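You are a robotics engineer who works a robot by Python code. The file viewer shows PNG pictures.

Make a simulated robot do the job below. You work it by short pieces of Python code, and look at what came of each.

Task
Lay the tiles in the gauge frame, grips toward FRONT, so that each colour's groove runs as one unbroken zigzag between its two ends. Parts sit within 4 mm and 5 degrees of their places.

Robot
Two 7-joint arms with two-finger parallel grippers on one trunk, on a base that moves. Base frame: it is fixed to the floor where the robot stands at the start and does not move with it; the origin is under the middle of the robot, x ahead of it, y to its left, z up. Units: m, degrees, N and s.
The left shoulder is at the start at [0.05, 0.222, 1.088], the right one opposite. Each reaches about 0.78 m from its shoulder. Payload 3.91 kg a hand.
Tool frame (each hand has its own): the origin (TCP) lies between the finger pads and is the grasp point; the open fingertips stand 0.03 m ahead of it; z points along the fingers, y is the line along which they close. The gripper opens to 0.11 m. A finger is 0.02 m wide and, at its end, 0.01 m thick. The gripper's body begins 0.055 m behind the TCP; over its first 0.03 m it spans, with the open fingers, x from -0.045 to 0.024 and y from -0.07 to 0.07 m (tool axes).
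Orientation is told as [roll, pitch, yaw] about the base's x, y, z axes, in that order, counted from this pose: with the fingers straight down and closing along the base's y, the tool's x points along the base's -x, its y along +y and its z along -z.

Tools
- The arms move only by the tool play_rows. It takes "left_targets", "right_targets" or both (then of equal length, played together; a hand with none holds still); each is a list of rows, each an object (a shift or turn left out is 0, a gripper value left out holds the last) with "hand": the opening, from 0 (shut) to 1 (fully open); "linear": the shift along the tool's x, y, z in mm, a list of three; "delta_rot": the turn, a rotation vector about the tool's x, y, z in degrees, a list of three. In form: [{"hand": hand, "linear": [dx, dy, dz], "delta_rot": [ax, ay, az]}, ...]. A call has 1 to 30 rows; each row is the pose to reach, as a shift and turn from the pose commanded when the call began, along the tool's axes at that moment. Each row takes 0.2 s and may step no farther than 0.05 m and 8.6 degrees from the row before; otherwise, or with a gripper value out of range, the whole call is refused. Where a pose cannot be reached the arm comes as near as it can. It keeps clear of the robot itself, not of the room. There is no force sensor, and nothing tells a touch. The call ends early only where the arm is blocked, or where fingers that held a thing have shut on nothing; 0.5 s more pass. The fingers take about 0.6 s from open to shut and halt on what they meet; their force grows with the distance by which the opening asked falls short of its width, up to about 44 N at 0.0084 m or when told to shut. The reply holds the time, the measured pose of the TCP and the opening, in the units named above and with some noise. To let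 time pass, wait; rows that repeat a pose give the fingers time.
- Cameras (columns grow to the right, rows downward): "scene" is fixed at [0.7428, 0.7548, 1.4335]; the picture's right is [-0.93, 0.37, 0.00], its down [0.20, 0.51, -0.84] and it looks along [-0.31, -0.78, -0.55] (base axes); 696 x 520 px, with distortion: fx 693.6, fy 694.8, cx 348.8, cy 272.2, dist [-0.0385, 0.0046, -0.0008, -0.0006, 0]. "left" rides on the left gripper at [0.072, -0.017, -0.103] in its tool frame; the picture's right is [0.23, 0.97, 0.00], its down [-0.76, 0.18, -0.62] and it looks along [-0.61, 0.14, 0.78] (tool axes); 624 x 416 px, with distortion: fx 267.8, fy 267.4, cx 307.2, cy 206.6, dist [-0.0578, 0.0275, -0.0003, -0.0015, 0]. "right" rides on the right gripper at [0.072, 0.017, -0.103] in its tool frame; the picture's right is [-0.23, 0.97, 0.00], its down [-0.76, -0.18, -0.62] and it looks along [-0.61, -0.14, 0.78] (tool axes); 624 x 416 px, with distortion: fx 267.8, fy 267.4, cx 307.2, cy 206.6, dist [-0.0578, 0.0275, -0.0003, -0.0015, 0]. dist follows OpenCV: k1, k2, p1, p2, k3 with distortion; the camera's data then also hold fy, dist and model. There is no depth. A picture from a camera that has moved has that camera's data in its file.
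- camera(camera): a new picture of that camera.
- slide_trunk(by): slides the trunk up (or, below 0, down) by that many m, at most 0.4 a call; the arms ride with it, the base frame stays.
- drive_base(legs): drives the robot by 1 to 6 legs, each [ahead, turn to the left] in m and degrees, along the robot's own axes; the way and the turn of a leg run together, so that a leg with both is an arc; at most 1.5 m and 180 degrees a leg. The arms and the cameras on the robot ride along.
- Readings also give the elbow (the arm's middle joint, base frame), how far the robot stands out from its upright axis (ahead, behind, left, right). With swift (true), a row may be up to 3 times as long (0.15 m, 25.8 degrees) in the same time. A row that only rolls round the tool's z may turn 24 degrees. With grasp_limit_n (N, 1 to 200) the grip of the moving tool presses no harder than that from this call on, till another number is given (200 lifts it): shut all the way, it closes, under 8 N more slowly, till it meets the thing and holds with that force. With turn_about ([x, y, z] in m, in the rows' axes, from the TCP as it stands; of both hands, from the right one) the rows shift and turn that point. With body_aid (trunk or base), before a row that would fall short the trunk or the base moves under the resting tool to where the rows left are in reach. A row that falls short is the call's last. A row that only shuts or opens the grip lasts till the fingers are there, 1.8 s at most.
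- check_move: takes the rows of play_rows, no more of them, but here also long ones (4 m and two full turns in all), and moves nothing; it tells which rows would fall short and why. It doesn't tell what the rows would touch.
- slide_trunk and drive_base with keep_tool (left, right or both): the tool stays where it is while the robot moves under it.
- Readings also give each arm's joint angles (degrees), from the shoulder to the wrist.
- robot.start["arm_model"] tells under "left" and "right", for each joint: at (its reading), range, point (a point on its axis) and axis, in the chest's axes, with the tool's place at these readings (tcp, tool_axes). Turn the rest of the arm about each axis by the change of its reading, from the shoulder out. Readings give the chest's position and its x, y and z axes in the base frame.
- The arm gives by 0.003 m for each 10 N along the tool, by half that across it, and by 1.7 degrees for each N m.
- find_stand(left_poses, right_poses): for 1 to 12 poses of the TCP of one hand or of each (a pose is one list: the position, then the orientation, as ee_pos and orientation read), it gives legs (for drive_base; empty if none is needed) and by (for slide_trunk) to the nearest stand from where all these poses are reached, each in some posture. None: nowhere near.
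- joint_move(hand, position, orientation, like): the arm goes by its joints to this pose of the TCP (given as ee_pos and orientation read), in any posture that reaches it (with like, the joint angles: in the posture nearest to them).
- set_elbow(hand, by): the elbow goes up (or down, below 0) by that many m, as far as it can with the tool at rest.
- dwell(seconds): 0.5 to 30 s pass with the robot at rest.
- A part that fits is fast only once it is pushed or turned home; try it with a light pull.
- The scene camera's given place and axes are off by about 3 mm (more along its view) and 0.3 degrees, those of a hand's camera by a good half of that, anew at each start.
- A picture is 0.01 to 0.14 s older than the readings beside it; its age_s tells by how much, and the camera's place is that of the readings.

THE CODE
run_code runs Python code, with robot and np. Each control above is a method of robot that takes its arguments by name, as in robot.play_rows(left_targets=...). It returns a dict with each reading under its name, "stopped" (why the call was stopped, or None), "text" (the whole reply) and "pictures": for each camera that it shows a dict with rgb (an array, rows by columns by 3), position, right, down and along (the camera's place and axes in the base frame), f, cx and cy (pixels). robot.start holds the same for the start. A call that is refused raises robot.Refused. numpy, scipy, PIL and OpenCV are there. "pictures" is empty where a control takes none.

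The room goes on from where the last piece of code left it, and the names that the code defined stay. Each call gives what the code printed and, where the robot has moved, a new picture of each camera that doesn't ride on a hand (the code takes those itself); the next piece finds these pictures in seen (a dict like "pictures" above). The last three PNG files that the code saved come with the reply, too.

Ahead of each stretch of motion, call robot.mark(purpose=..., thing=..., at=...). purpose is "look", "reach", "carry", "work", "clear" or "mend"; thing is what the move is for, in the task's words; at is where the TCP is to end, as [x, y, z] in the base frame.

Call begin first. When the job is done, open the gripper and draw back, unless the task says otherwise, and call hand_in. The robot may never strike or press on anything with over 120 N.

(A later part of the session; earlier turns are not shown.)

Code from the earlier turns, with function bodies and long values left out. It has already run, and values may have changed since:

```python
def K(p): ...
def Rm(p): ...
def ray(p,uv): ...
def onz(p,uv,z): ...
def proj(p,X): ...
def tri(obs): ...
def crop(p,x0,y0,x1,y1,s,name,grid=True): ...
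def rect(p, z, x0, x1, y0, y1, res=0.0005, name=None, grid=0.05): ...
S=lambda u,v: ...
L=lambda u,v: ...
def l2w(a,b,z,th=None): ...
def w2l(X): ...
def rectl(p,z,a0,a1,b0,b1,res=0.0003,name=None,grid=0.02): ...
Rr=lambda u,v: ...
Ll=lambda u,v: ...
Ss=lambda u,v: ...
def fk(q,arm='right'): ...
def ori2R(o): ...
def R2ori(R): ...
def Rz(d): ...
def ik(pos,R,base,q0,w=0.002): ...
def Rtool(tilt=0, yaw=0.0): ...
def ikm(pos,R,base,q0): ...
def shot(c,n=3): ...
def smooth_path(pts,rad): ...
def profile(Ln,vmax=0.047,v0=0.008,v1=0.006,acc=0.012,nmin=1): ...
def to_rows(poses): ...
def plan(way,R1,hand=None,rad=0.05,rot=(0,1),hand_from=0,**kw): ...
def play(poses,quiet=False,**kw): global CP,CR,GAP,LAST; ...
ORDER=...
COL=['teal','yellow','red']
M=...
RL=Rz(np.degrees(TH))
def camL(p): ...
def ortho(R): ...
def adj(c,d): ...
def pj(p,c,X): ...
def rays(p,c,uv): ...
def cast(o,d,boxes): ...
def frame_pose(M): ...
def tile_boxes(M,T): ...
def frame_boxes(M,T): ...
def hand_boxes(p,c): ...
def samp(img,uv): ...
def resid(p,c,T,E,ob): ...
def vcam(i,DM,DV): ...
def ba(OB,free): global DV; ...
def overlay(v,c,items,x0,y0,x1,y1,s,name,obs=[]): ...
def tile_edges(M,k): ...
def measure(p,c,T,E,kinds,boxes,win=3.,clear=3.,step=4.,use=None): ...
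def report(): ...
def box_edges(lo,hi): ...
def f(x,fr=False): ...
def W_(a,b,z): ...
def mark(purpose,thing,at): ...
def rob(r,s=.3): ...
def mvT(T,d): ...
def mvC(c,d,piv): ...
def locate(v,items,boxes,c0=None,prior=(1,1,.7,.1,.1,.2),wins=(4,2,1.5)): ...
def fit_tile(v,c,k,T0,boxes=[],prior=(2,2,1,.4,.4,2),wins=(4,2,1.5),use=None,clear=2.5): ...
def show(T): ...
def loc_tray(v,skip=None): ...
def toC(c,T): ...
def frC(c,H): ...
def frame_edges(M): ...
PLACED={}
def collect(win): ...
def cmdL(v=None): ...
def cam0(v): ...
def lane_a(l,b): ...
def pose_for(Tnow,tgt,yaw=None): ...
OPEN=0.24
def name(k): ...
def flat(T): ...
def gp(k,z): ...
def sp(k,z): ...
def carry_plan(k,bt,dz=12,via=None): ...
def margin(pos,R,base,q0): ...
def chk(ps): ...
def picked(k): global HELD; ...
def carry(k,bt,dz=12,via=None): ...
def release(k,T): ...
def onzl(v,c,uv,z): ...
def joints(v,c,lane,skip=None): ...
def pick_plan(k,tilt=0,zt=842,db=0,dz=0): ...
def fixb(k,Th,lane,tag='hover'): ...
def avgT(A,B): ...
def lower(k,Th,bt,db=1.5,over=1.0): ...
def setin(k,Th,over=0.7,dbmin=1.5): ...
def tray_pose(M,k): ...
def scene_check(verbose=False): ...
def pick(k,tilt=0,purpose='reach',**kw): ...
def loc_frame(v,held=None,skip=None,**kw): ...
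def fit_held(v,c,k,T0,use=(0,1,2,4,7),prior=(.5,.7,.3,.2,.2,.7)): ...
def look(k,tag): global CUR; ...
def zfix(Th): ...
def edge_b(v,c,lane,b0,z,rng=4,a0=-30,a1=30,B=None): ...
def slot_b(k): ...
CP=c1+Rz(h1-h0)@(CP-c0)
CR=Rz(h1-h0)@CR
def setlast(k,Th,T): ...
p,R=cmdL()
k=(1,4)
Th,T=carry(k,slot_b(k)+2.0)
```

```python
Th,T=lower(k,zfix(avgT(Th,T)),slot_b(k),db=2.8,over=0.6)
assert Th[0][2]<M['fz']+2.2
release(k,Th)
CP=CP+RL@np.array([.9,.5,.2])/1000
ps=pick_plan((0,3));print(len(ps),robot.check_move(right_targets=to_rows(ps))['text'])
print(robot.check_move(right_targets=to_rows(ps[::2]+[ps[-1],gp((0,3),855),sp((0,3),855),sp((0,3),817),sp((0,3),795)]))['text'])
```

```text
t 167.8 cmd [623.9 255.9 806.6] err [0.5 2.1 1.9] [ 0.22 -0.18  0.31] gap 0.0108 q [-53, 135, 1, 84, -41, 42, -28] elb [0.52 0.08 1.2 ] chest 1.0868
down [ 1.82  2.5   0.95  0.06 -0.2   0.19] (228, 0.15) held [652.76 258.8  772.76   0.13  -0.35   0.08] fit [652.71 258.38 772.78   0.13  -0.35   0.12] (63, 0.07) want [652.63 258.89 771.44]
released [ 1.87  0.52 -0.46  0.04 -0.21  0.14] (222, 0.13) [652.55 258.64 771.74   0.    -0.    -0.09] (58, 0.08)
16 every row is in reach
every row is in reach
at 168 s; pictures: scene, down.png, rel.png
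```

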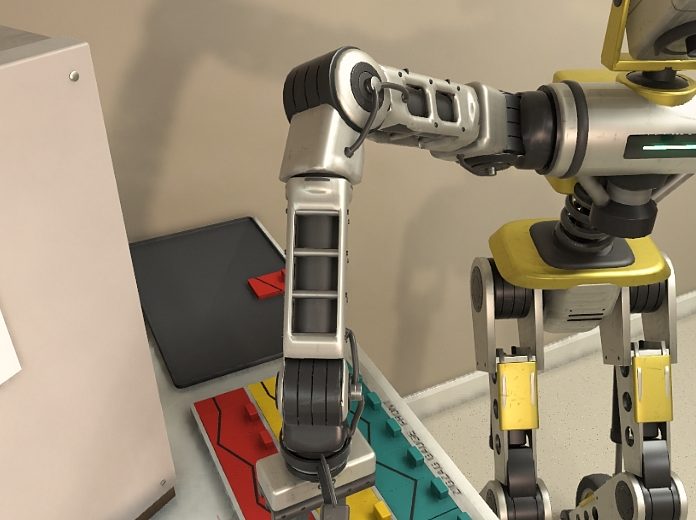

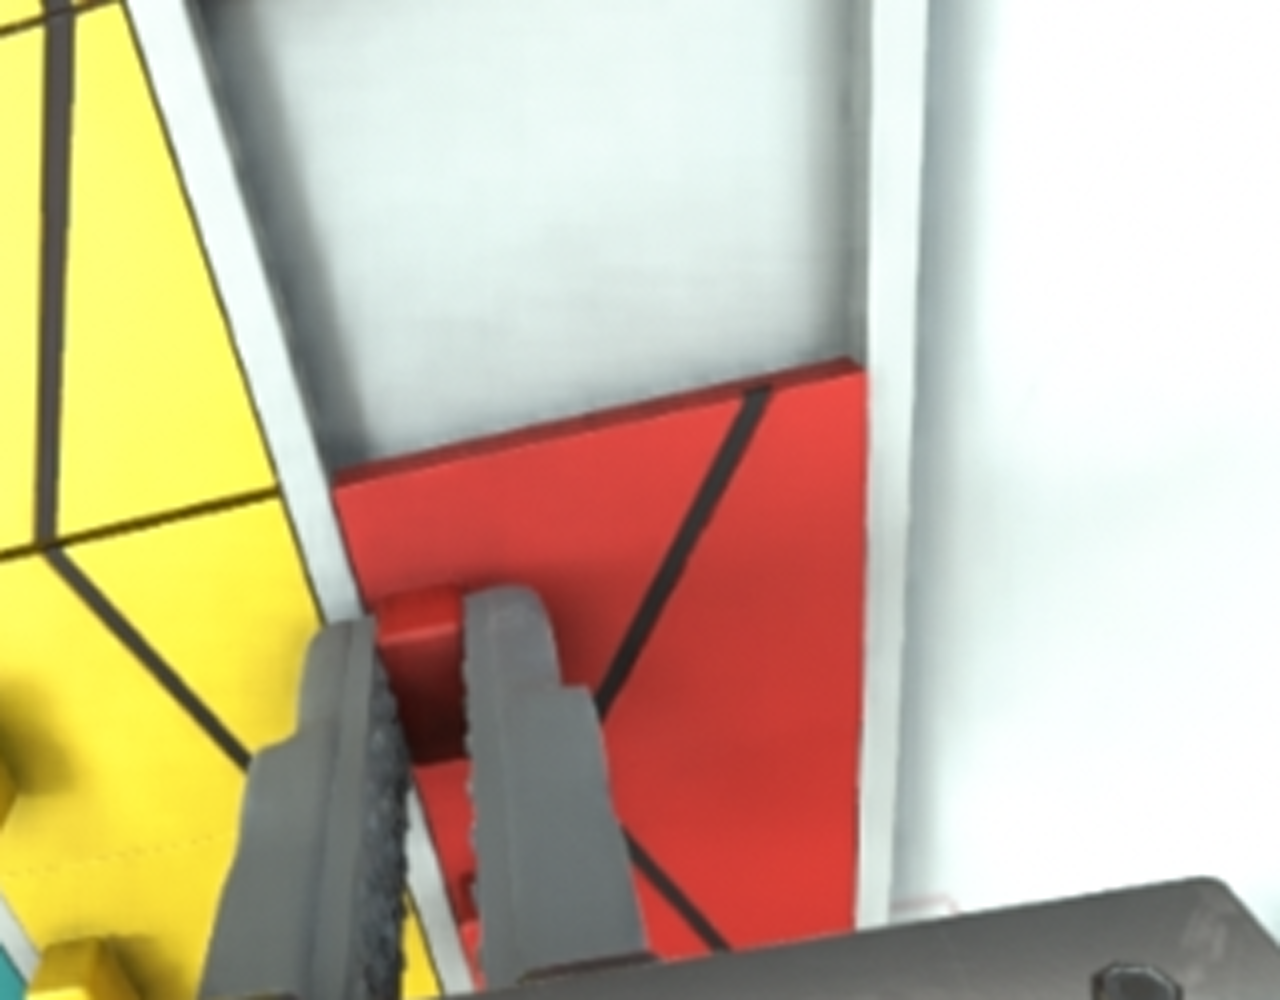

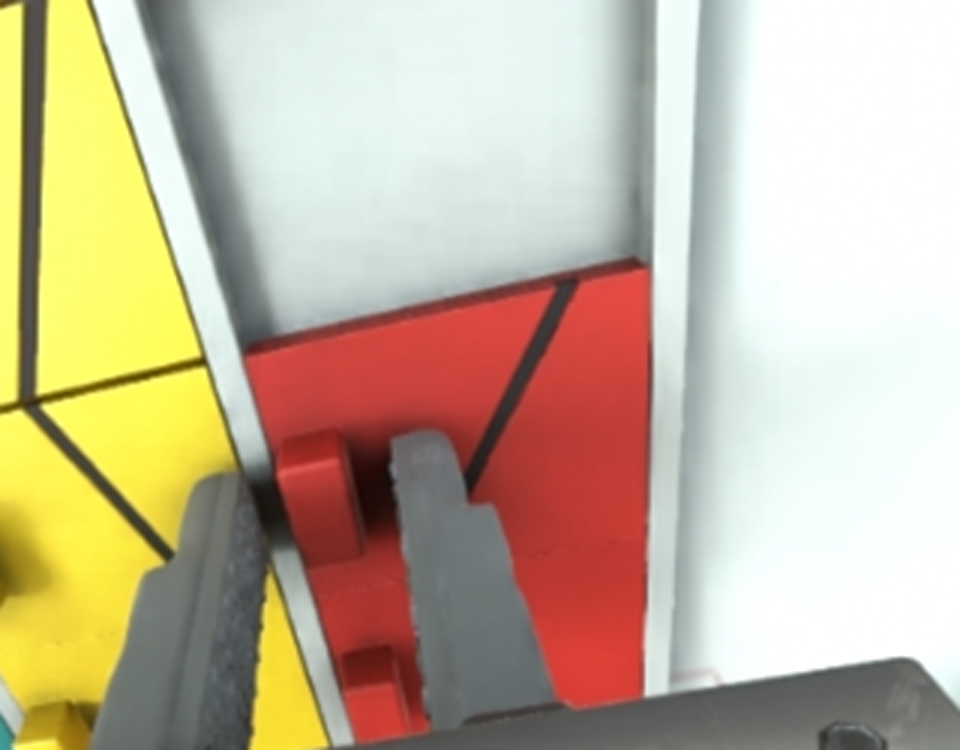

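```python
k=(0,3);pick(k)
Th,T=carry(k,slot_b(k))
```

```text
scene (4, [-0.1, 0.2, 0.1], 0.06)
t 172.4 cmd [ 458.1 -239.9  803.9] err [ 1.8 -1.2  0.3] [ 0.22 -0.28  0.1 ] gap 0.0106 q [32, 142, -127, 120, -29, 14, -113] elb [ 0.38 -0.2   1.27] chest 1.0866
picked [-0.15 -0.33 -0.35  0.02 -0.   -0.12] (90, 0.1) [ 0.01  0.    0.02 -0.09  0.07  0.03] (122, 0.09)
t 176.5 cmd [625.3 313.4 817.2] err [ 0.8 -0.2  0.8] [ 0.32 -0.17  0.23] gap 0.0106 q [-60, 138, 12, 73, -41, 50, -26] elb [0.51 0.11 1.18] chest 1.0867
hover [ 0.74  1.2   0.68 -0.06 -0.21  0.04] (201, 0.17) held [653.11 315.21 784.22  -0.17  -0.13  -0.01] fit [653.2  314.92 783.68  -0.14  -0.01   0.  ] (114, 0.15) want [652.67 313.99 771.44]
at 176 s; pictures: scene, hover.png
```

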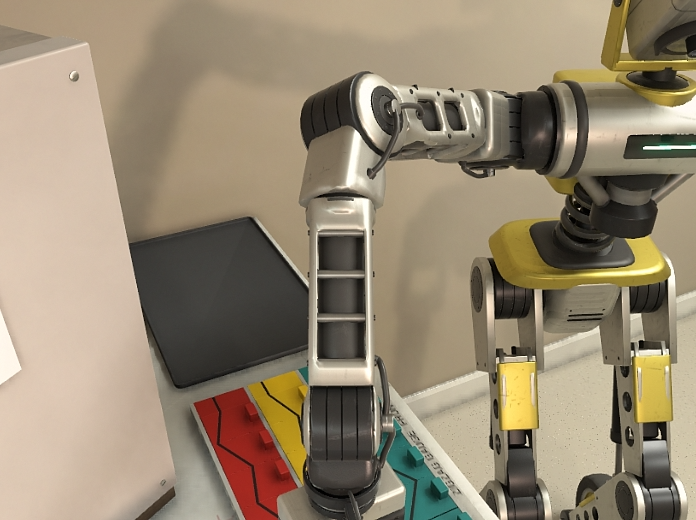

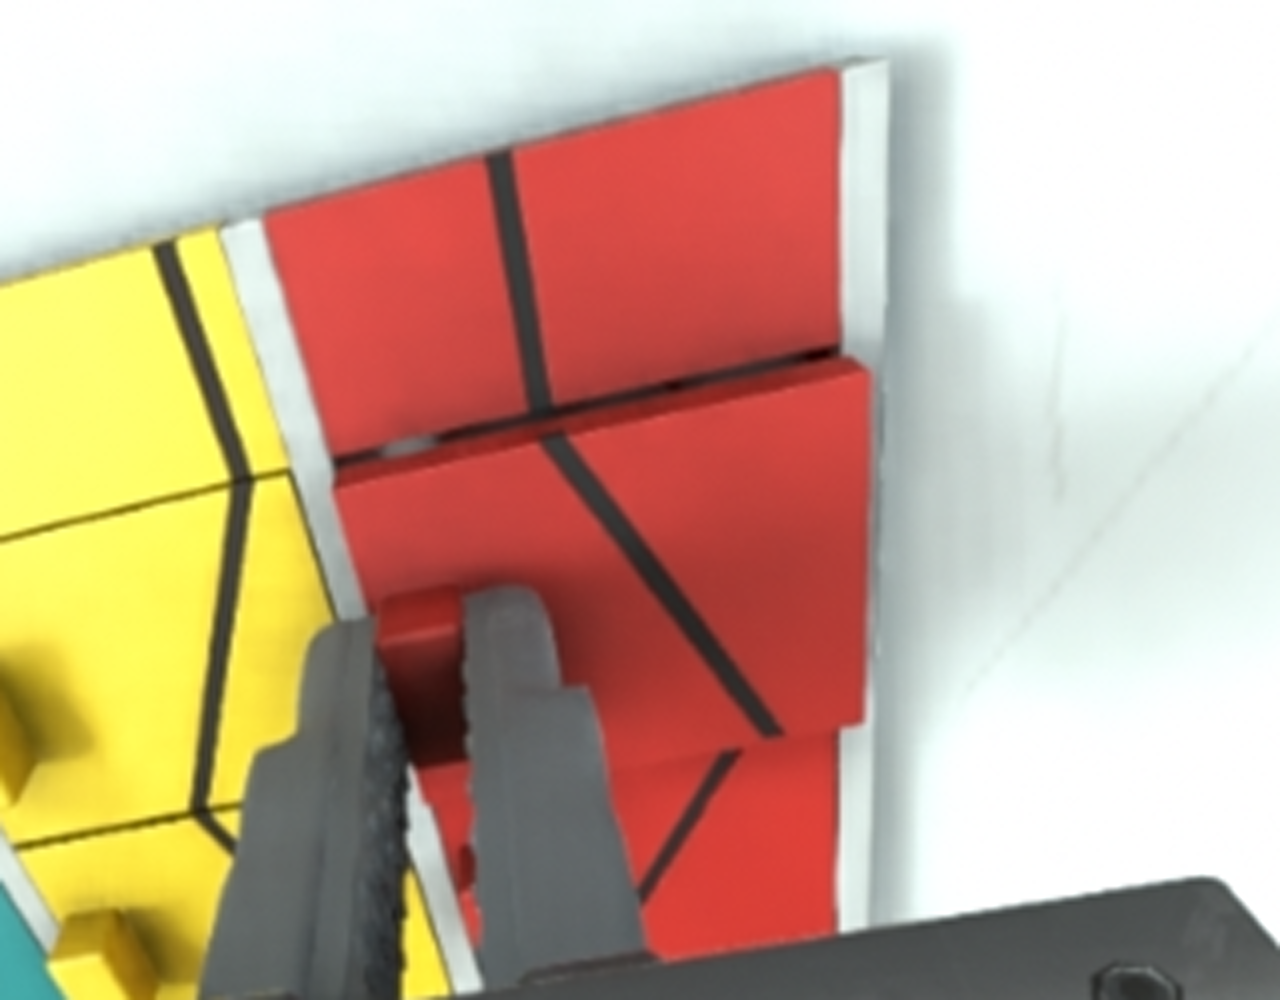

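```python
Th=setlast(k,(Th[0]-[0,.3,0],Th[1]),T)
```

```text
block edge [(342.35, 46)]
t 177.8 cmd [624.8 312.6 804.7] err [-0.7  0.5  1.8] [ 0.32 -0.17  0.27] gap 0.0106 q [-62, 138, 12, 73, -41, 49, -26] elb [0.51 0.11 1.18] chest 1.0866
down [ 0.49  1.2   0.86 -0.07 -0.25  0.12] (237, 0.21) held [652.37 314.43 771.98  -0.18  -0.18   0.03] fit [652.42 314.47 771.98  -0.18  -0.18   0.14] (28, 0.06) want [652.67 313.99 771.44]
at 178 s; pictures: scene, down.png
```

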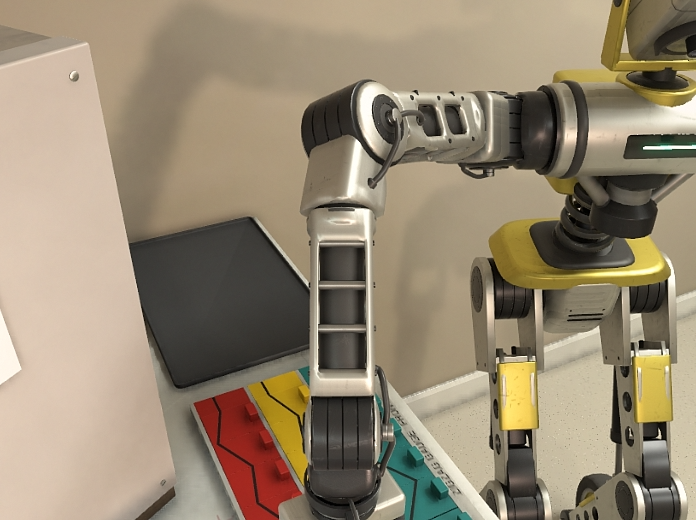

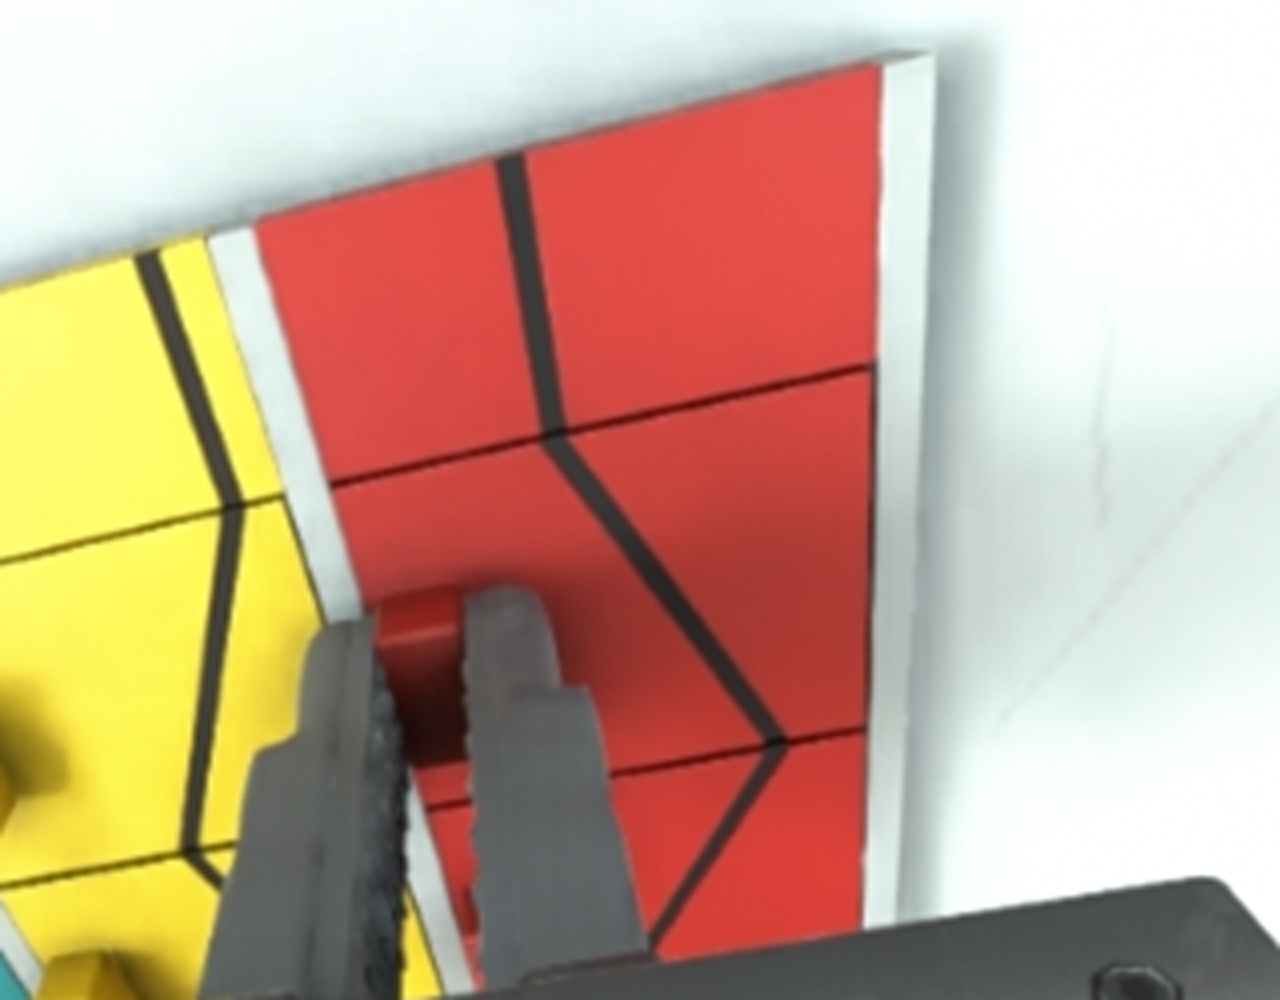

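```python
p,R=cmdL();e=W_(520,310,1030)
ps=plan([W_(p[0],p[1],p[2]+70),e],CR,rad=[(0.04,0.06)],hand=1.0,hand_from=0.2,v0=0.012,v1=0.01);chk(ps)
mark('clear',name(k),e)
play([(CP.copy(),CR.copy(),OPEN)]+ps);PLACED[k]=flat(Th)
VF=shot('right',6);crop(VF,0,0,624,416,2,'a.png',False)
rectl(VF,0.7745,0.43,0.71,-0.03,0.39,0.0003,'b.png')
SF=shot('scene',6);rectl(SF,0.774,0.43,0.71,-0.03,0.39,0.0003,'c.png')
scene_check(True)
for l,o in ORDER.items():
    print(COL[l],[np.round([PLACED[j][0][0]-lane_a(l,PLACED[j][0][1]),PLACED[j][0][1]-(M['fb']+M['fL']*(5.5-i)/6),show(PLACED[j])[5]],1).tolist() for i,j in enumerate(o)])
```

```text
t 180.5 cmd [ 520.  310. 1030.] err [0.7 0.1 1.3] [ 0.02 -0.2   0.17] gap 0.1097 q [-28, 135, 25, 93, -52, 78, -3] elb [0.49 0.02 1.27] chest 1.087
{(2, 3): (8, [0.2, -0.1, -0.1], 0.03), (2, 5): (9, [0.1, 0.0, 0.0], 0.02), (1, 2): (8, [-0.2, 0.1, -0.0], 0.05), (1, 5): (12, [-0.3, -0.2, -0.0], 0.04), (2, 1): (8, [0.1, -0.1, -0.1], 0.04), (0, 1): (8, [-0.1, -0.0, -0.0], 0.02), (0, 5): (9, [0.2, -0.0, -0.1], 0.02), (2, 2): (10, [0.0, 0.0, -0.1], 0.01), (0, 6): (11, [-0.1, 0.1, -0.2], 0.09), (2, 6): (7, [0.1, -0.0, -0.1], 0.05), (0, 2): (10, [-0.2, -0.1, -0.1], 0.02), (1, 6): (11, [-0.2, 0.0, 0.1], 0.09), (1, 3): (3, [-0.3, -0.1, -0.1], 0.04), (2, 4): (0, None, 0), (0, 4): (0, None, 0), (1, 1): (0, None, 0), (1, 4): (0, None, 0), (0, 3): (0, None, 0)}
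teal [[0.1, -1.1, -0.1], [-0.1, -2.0, -0.1], [0.5, -1.6, 0.0], [0.3, -1.7, -0.0], [-0.3, -0.8, -0.1], [0.3, 0.1, -0.0]]
yellow [[0.2, 0.0, 0.0], [-0.3, -1.9, -0.0], [-0.3, -1.8, -0.0], [-0.3, -1.3, 0.0], [-0.0, -0.1, 0.1], [-0.0, -0.3, -0.0]]
red [[-0.3, -0.8, 0.0], [-0.1, -2.3, -0.1], [0.3, -1.4, 0.0], [0.5, -1.3, -0.1], [-0.2, -0.8, 0.1], [-0.3, 0.3, 0.0]]
at 181 s; pictures: scene, a.png, b.png, c.png
```

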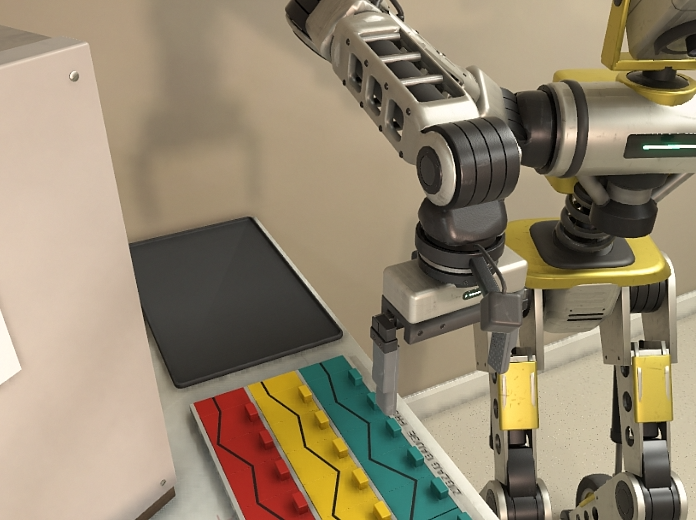

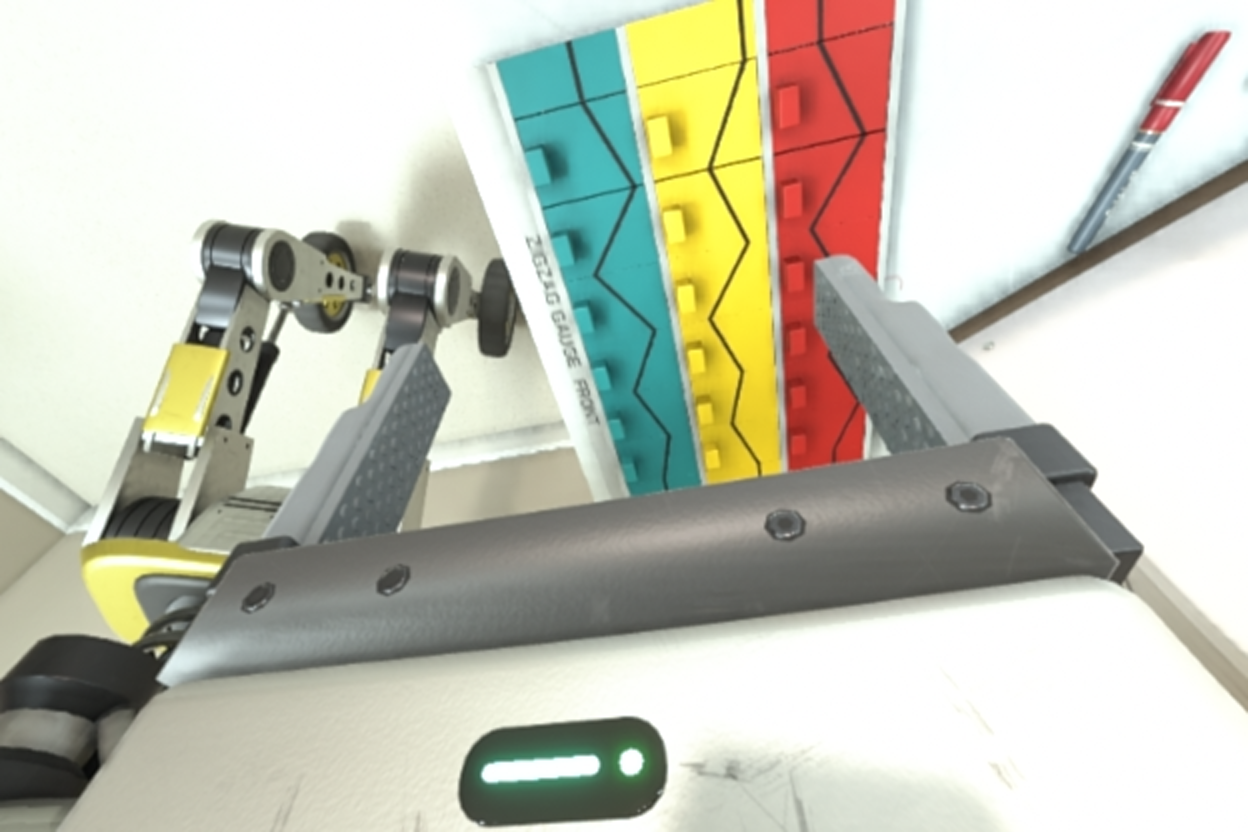

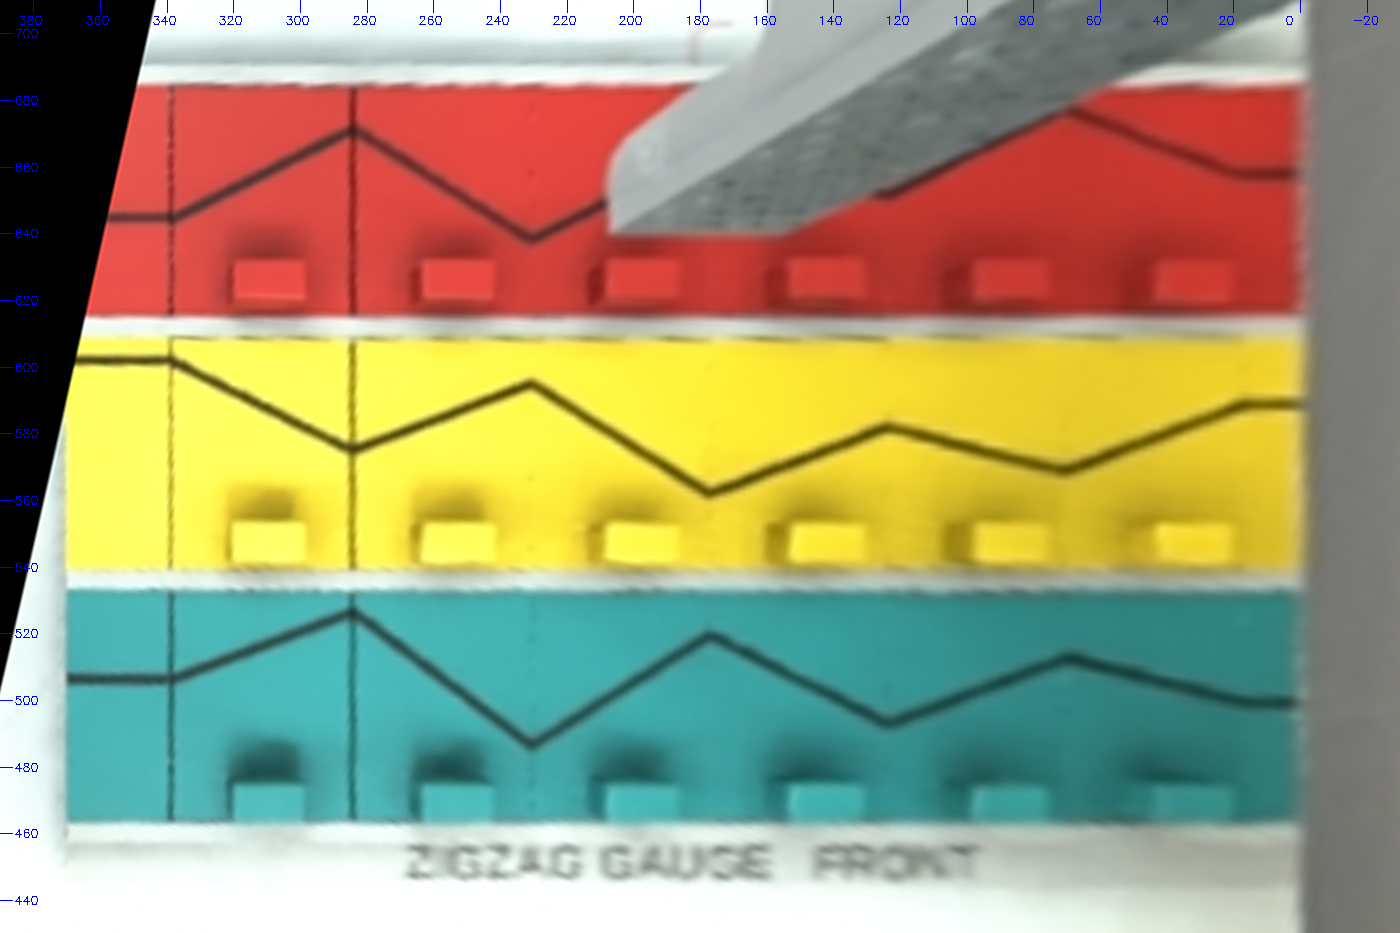

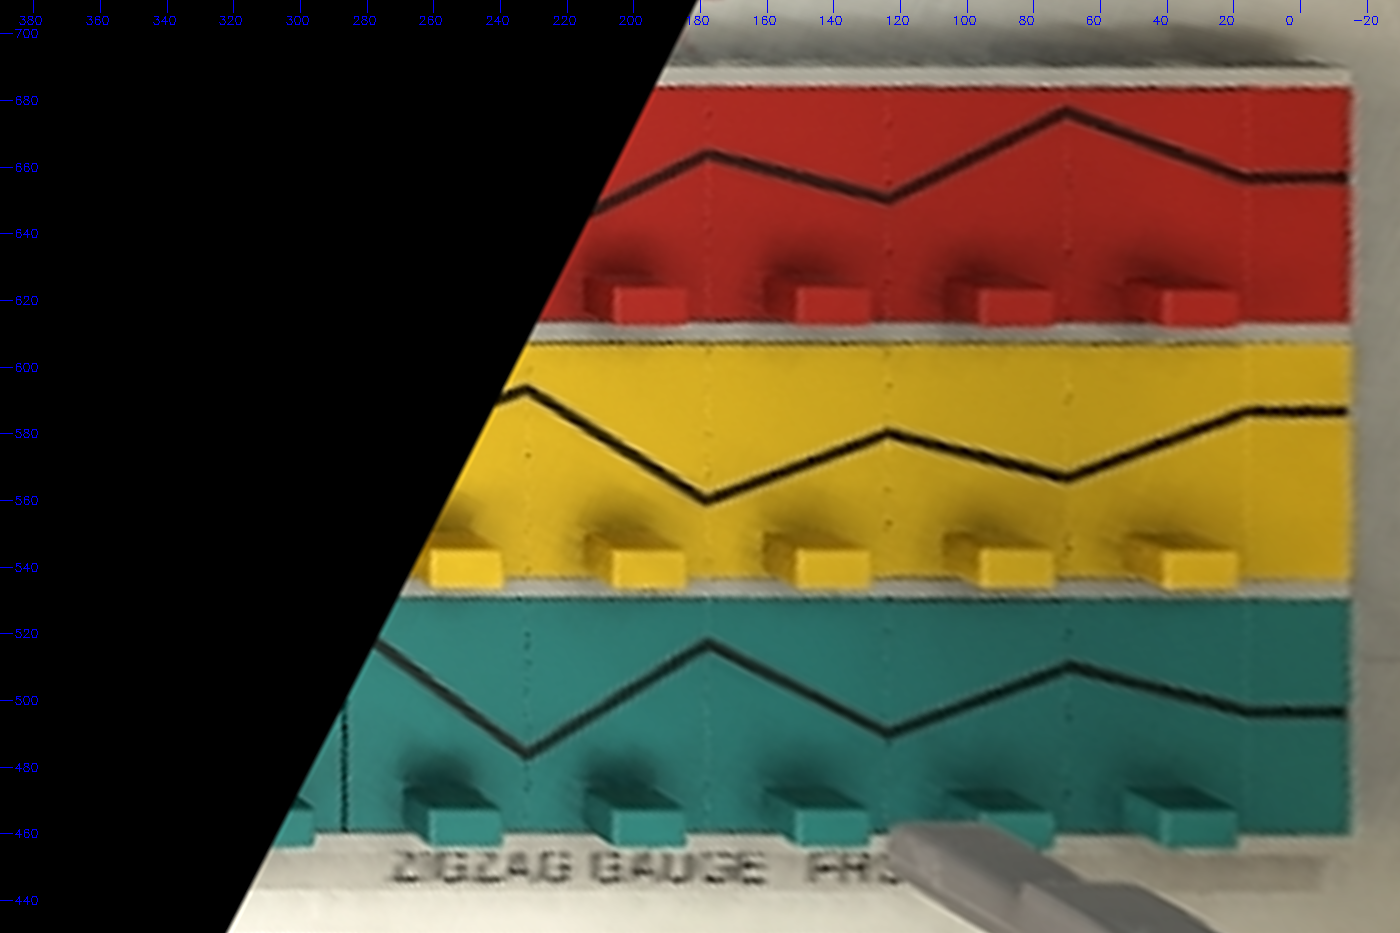

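Request:
hand_in()

```text
Handed in.
```

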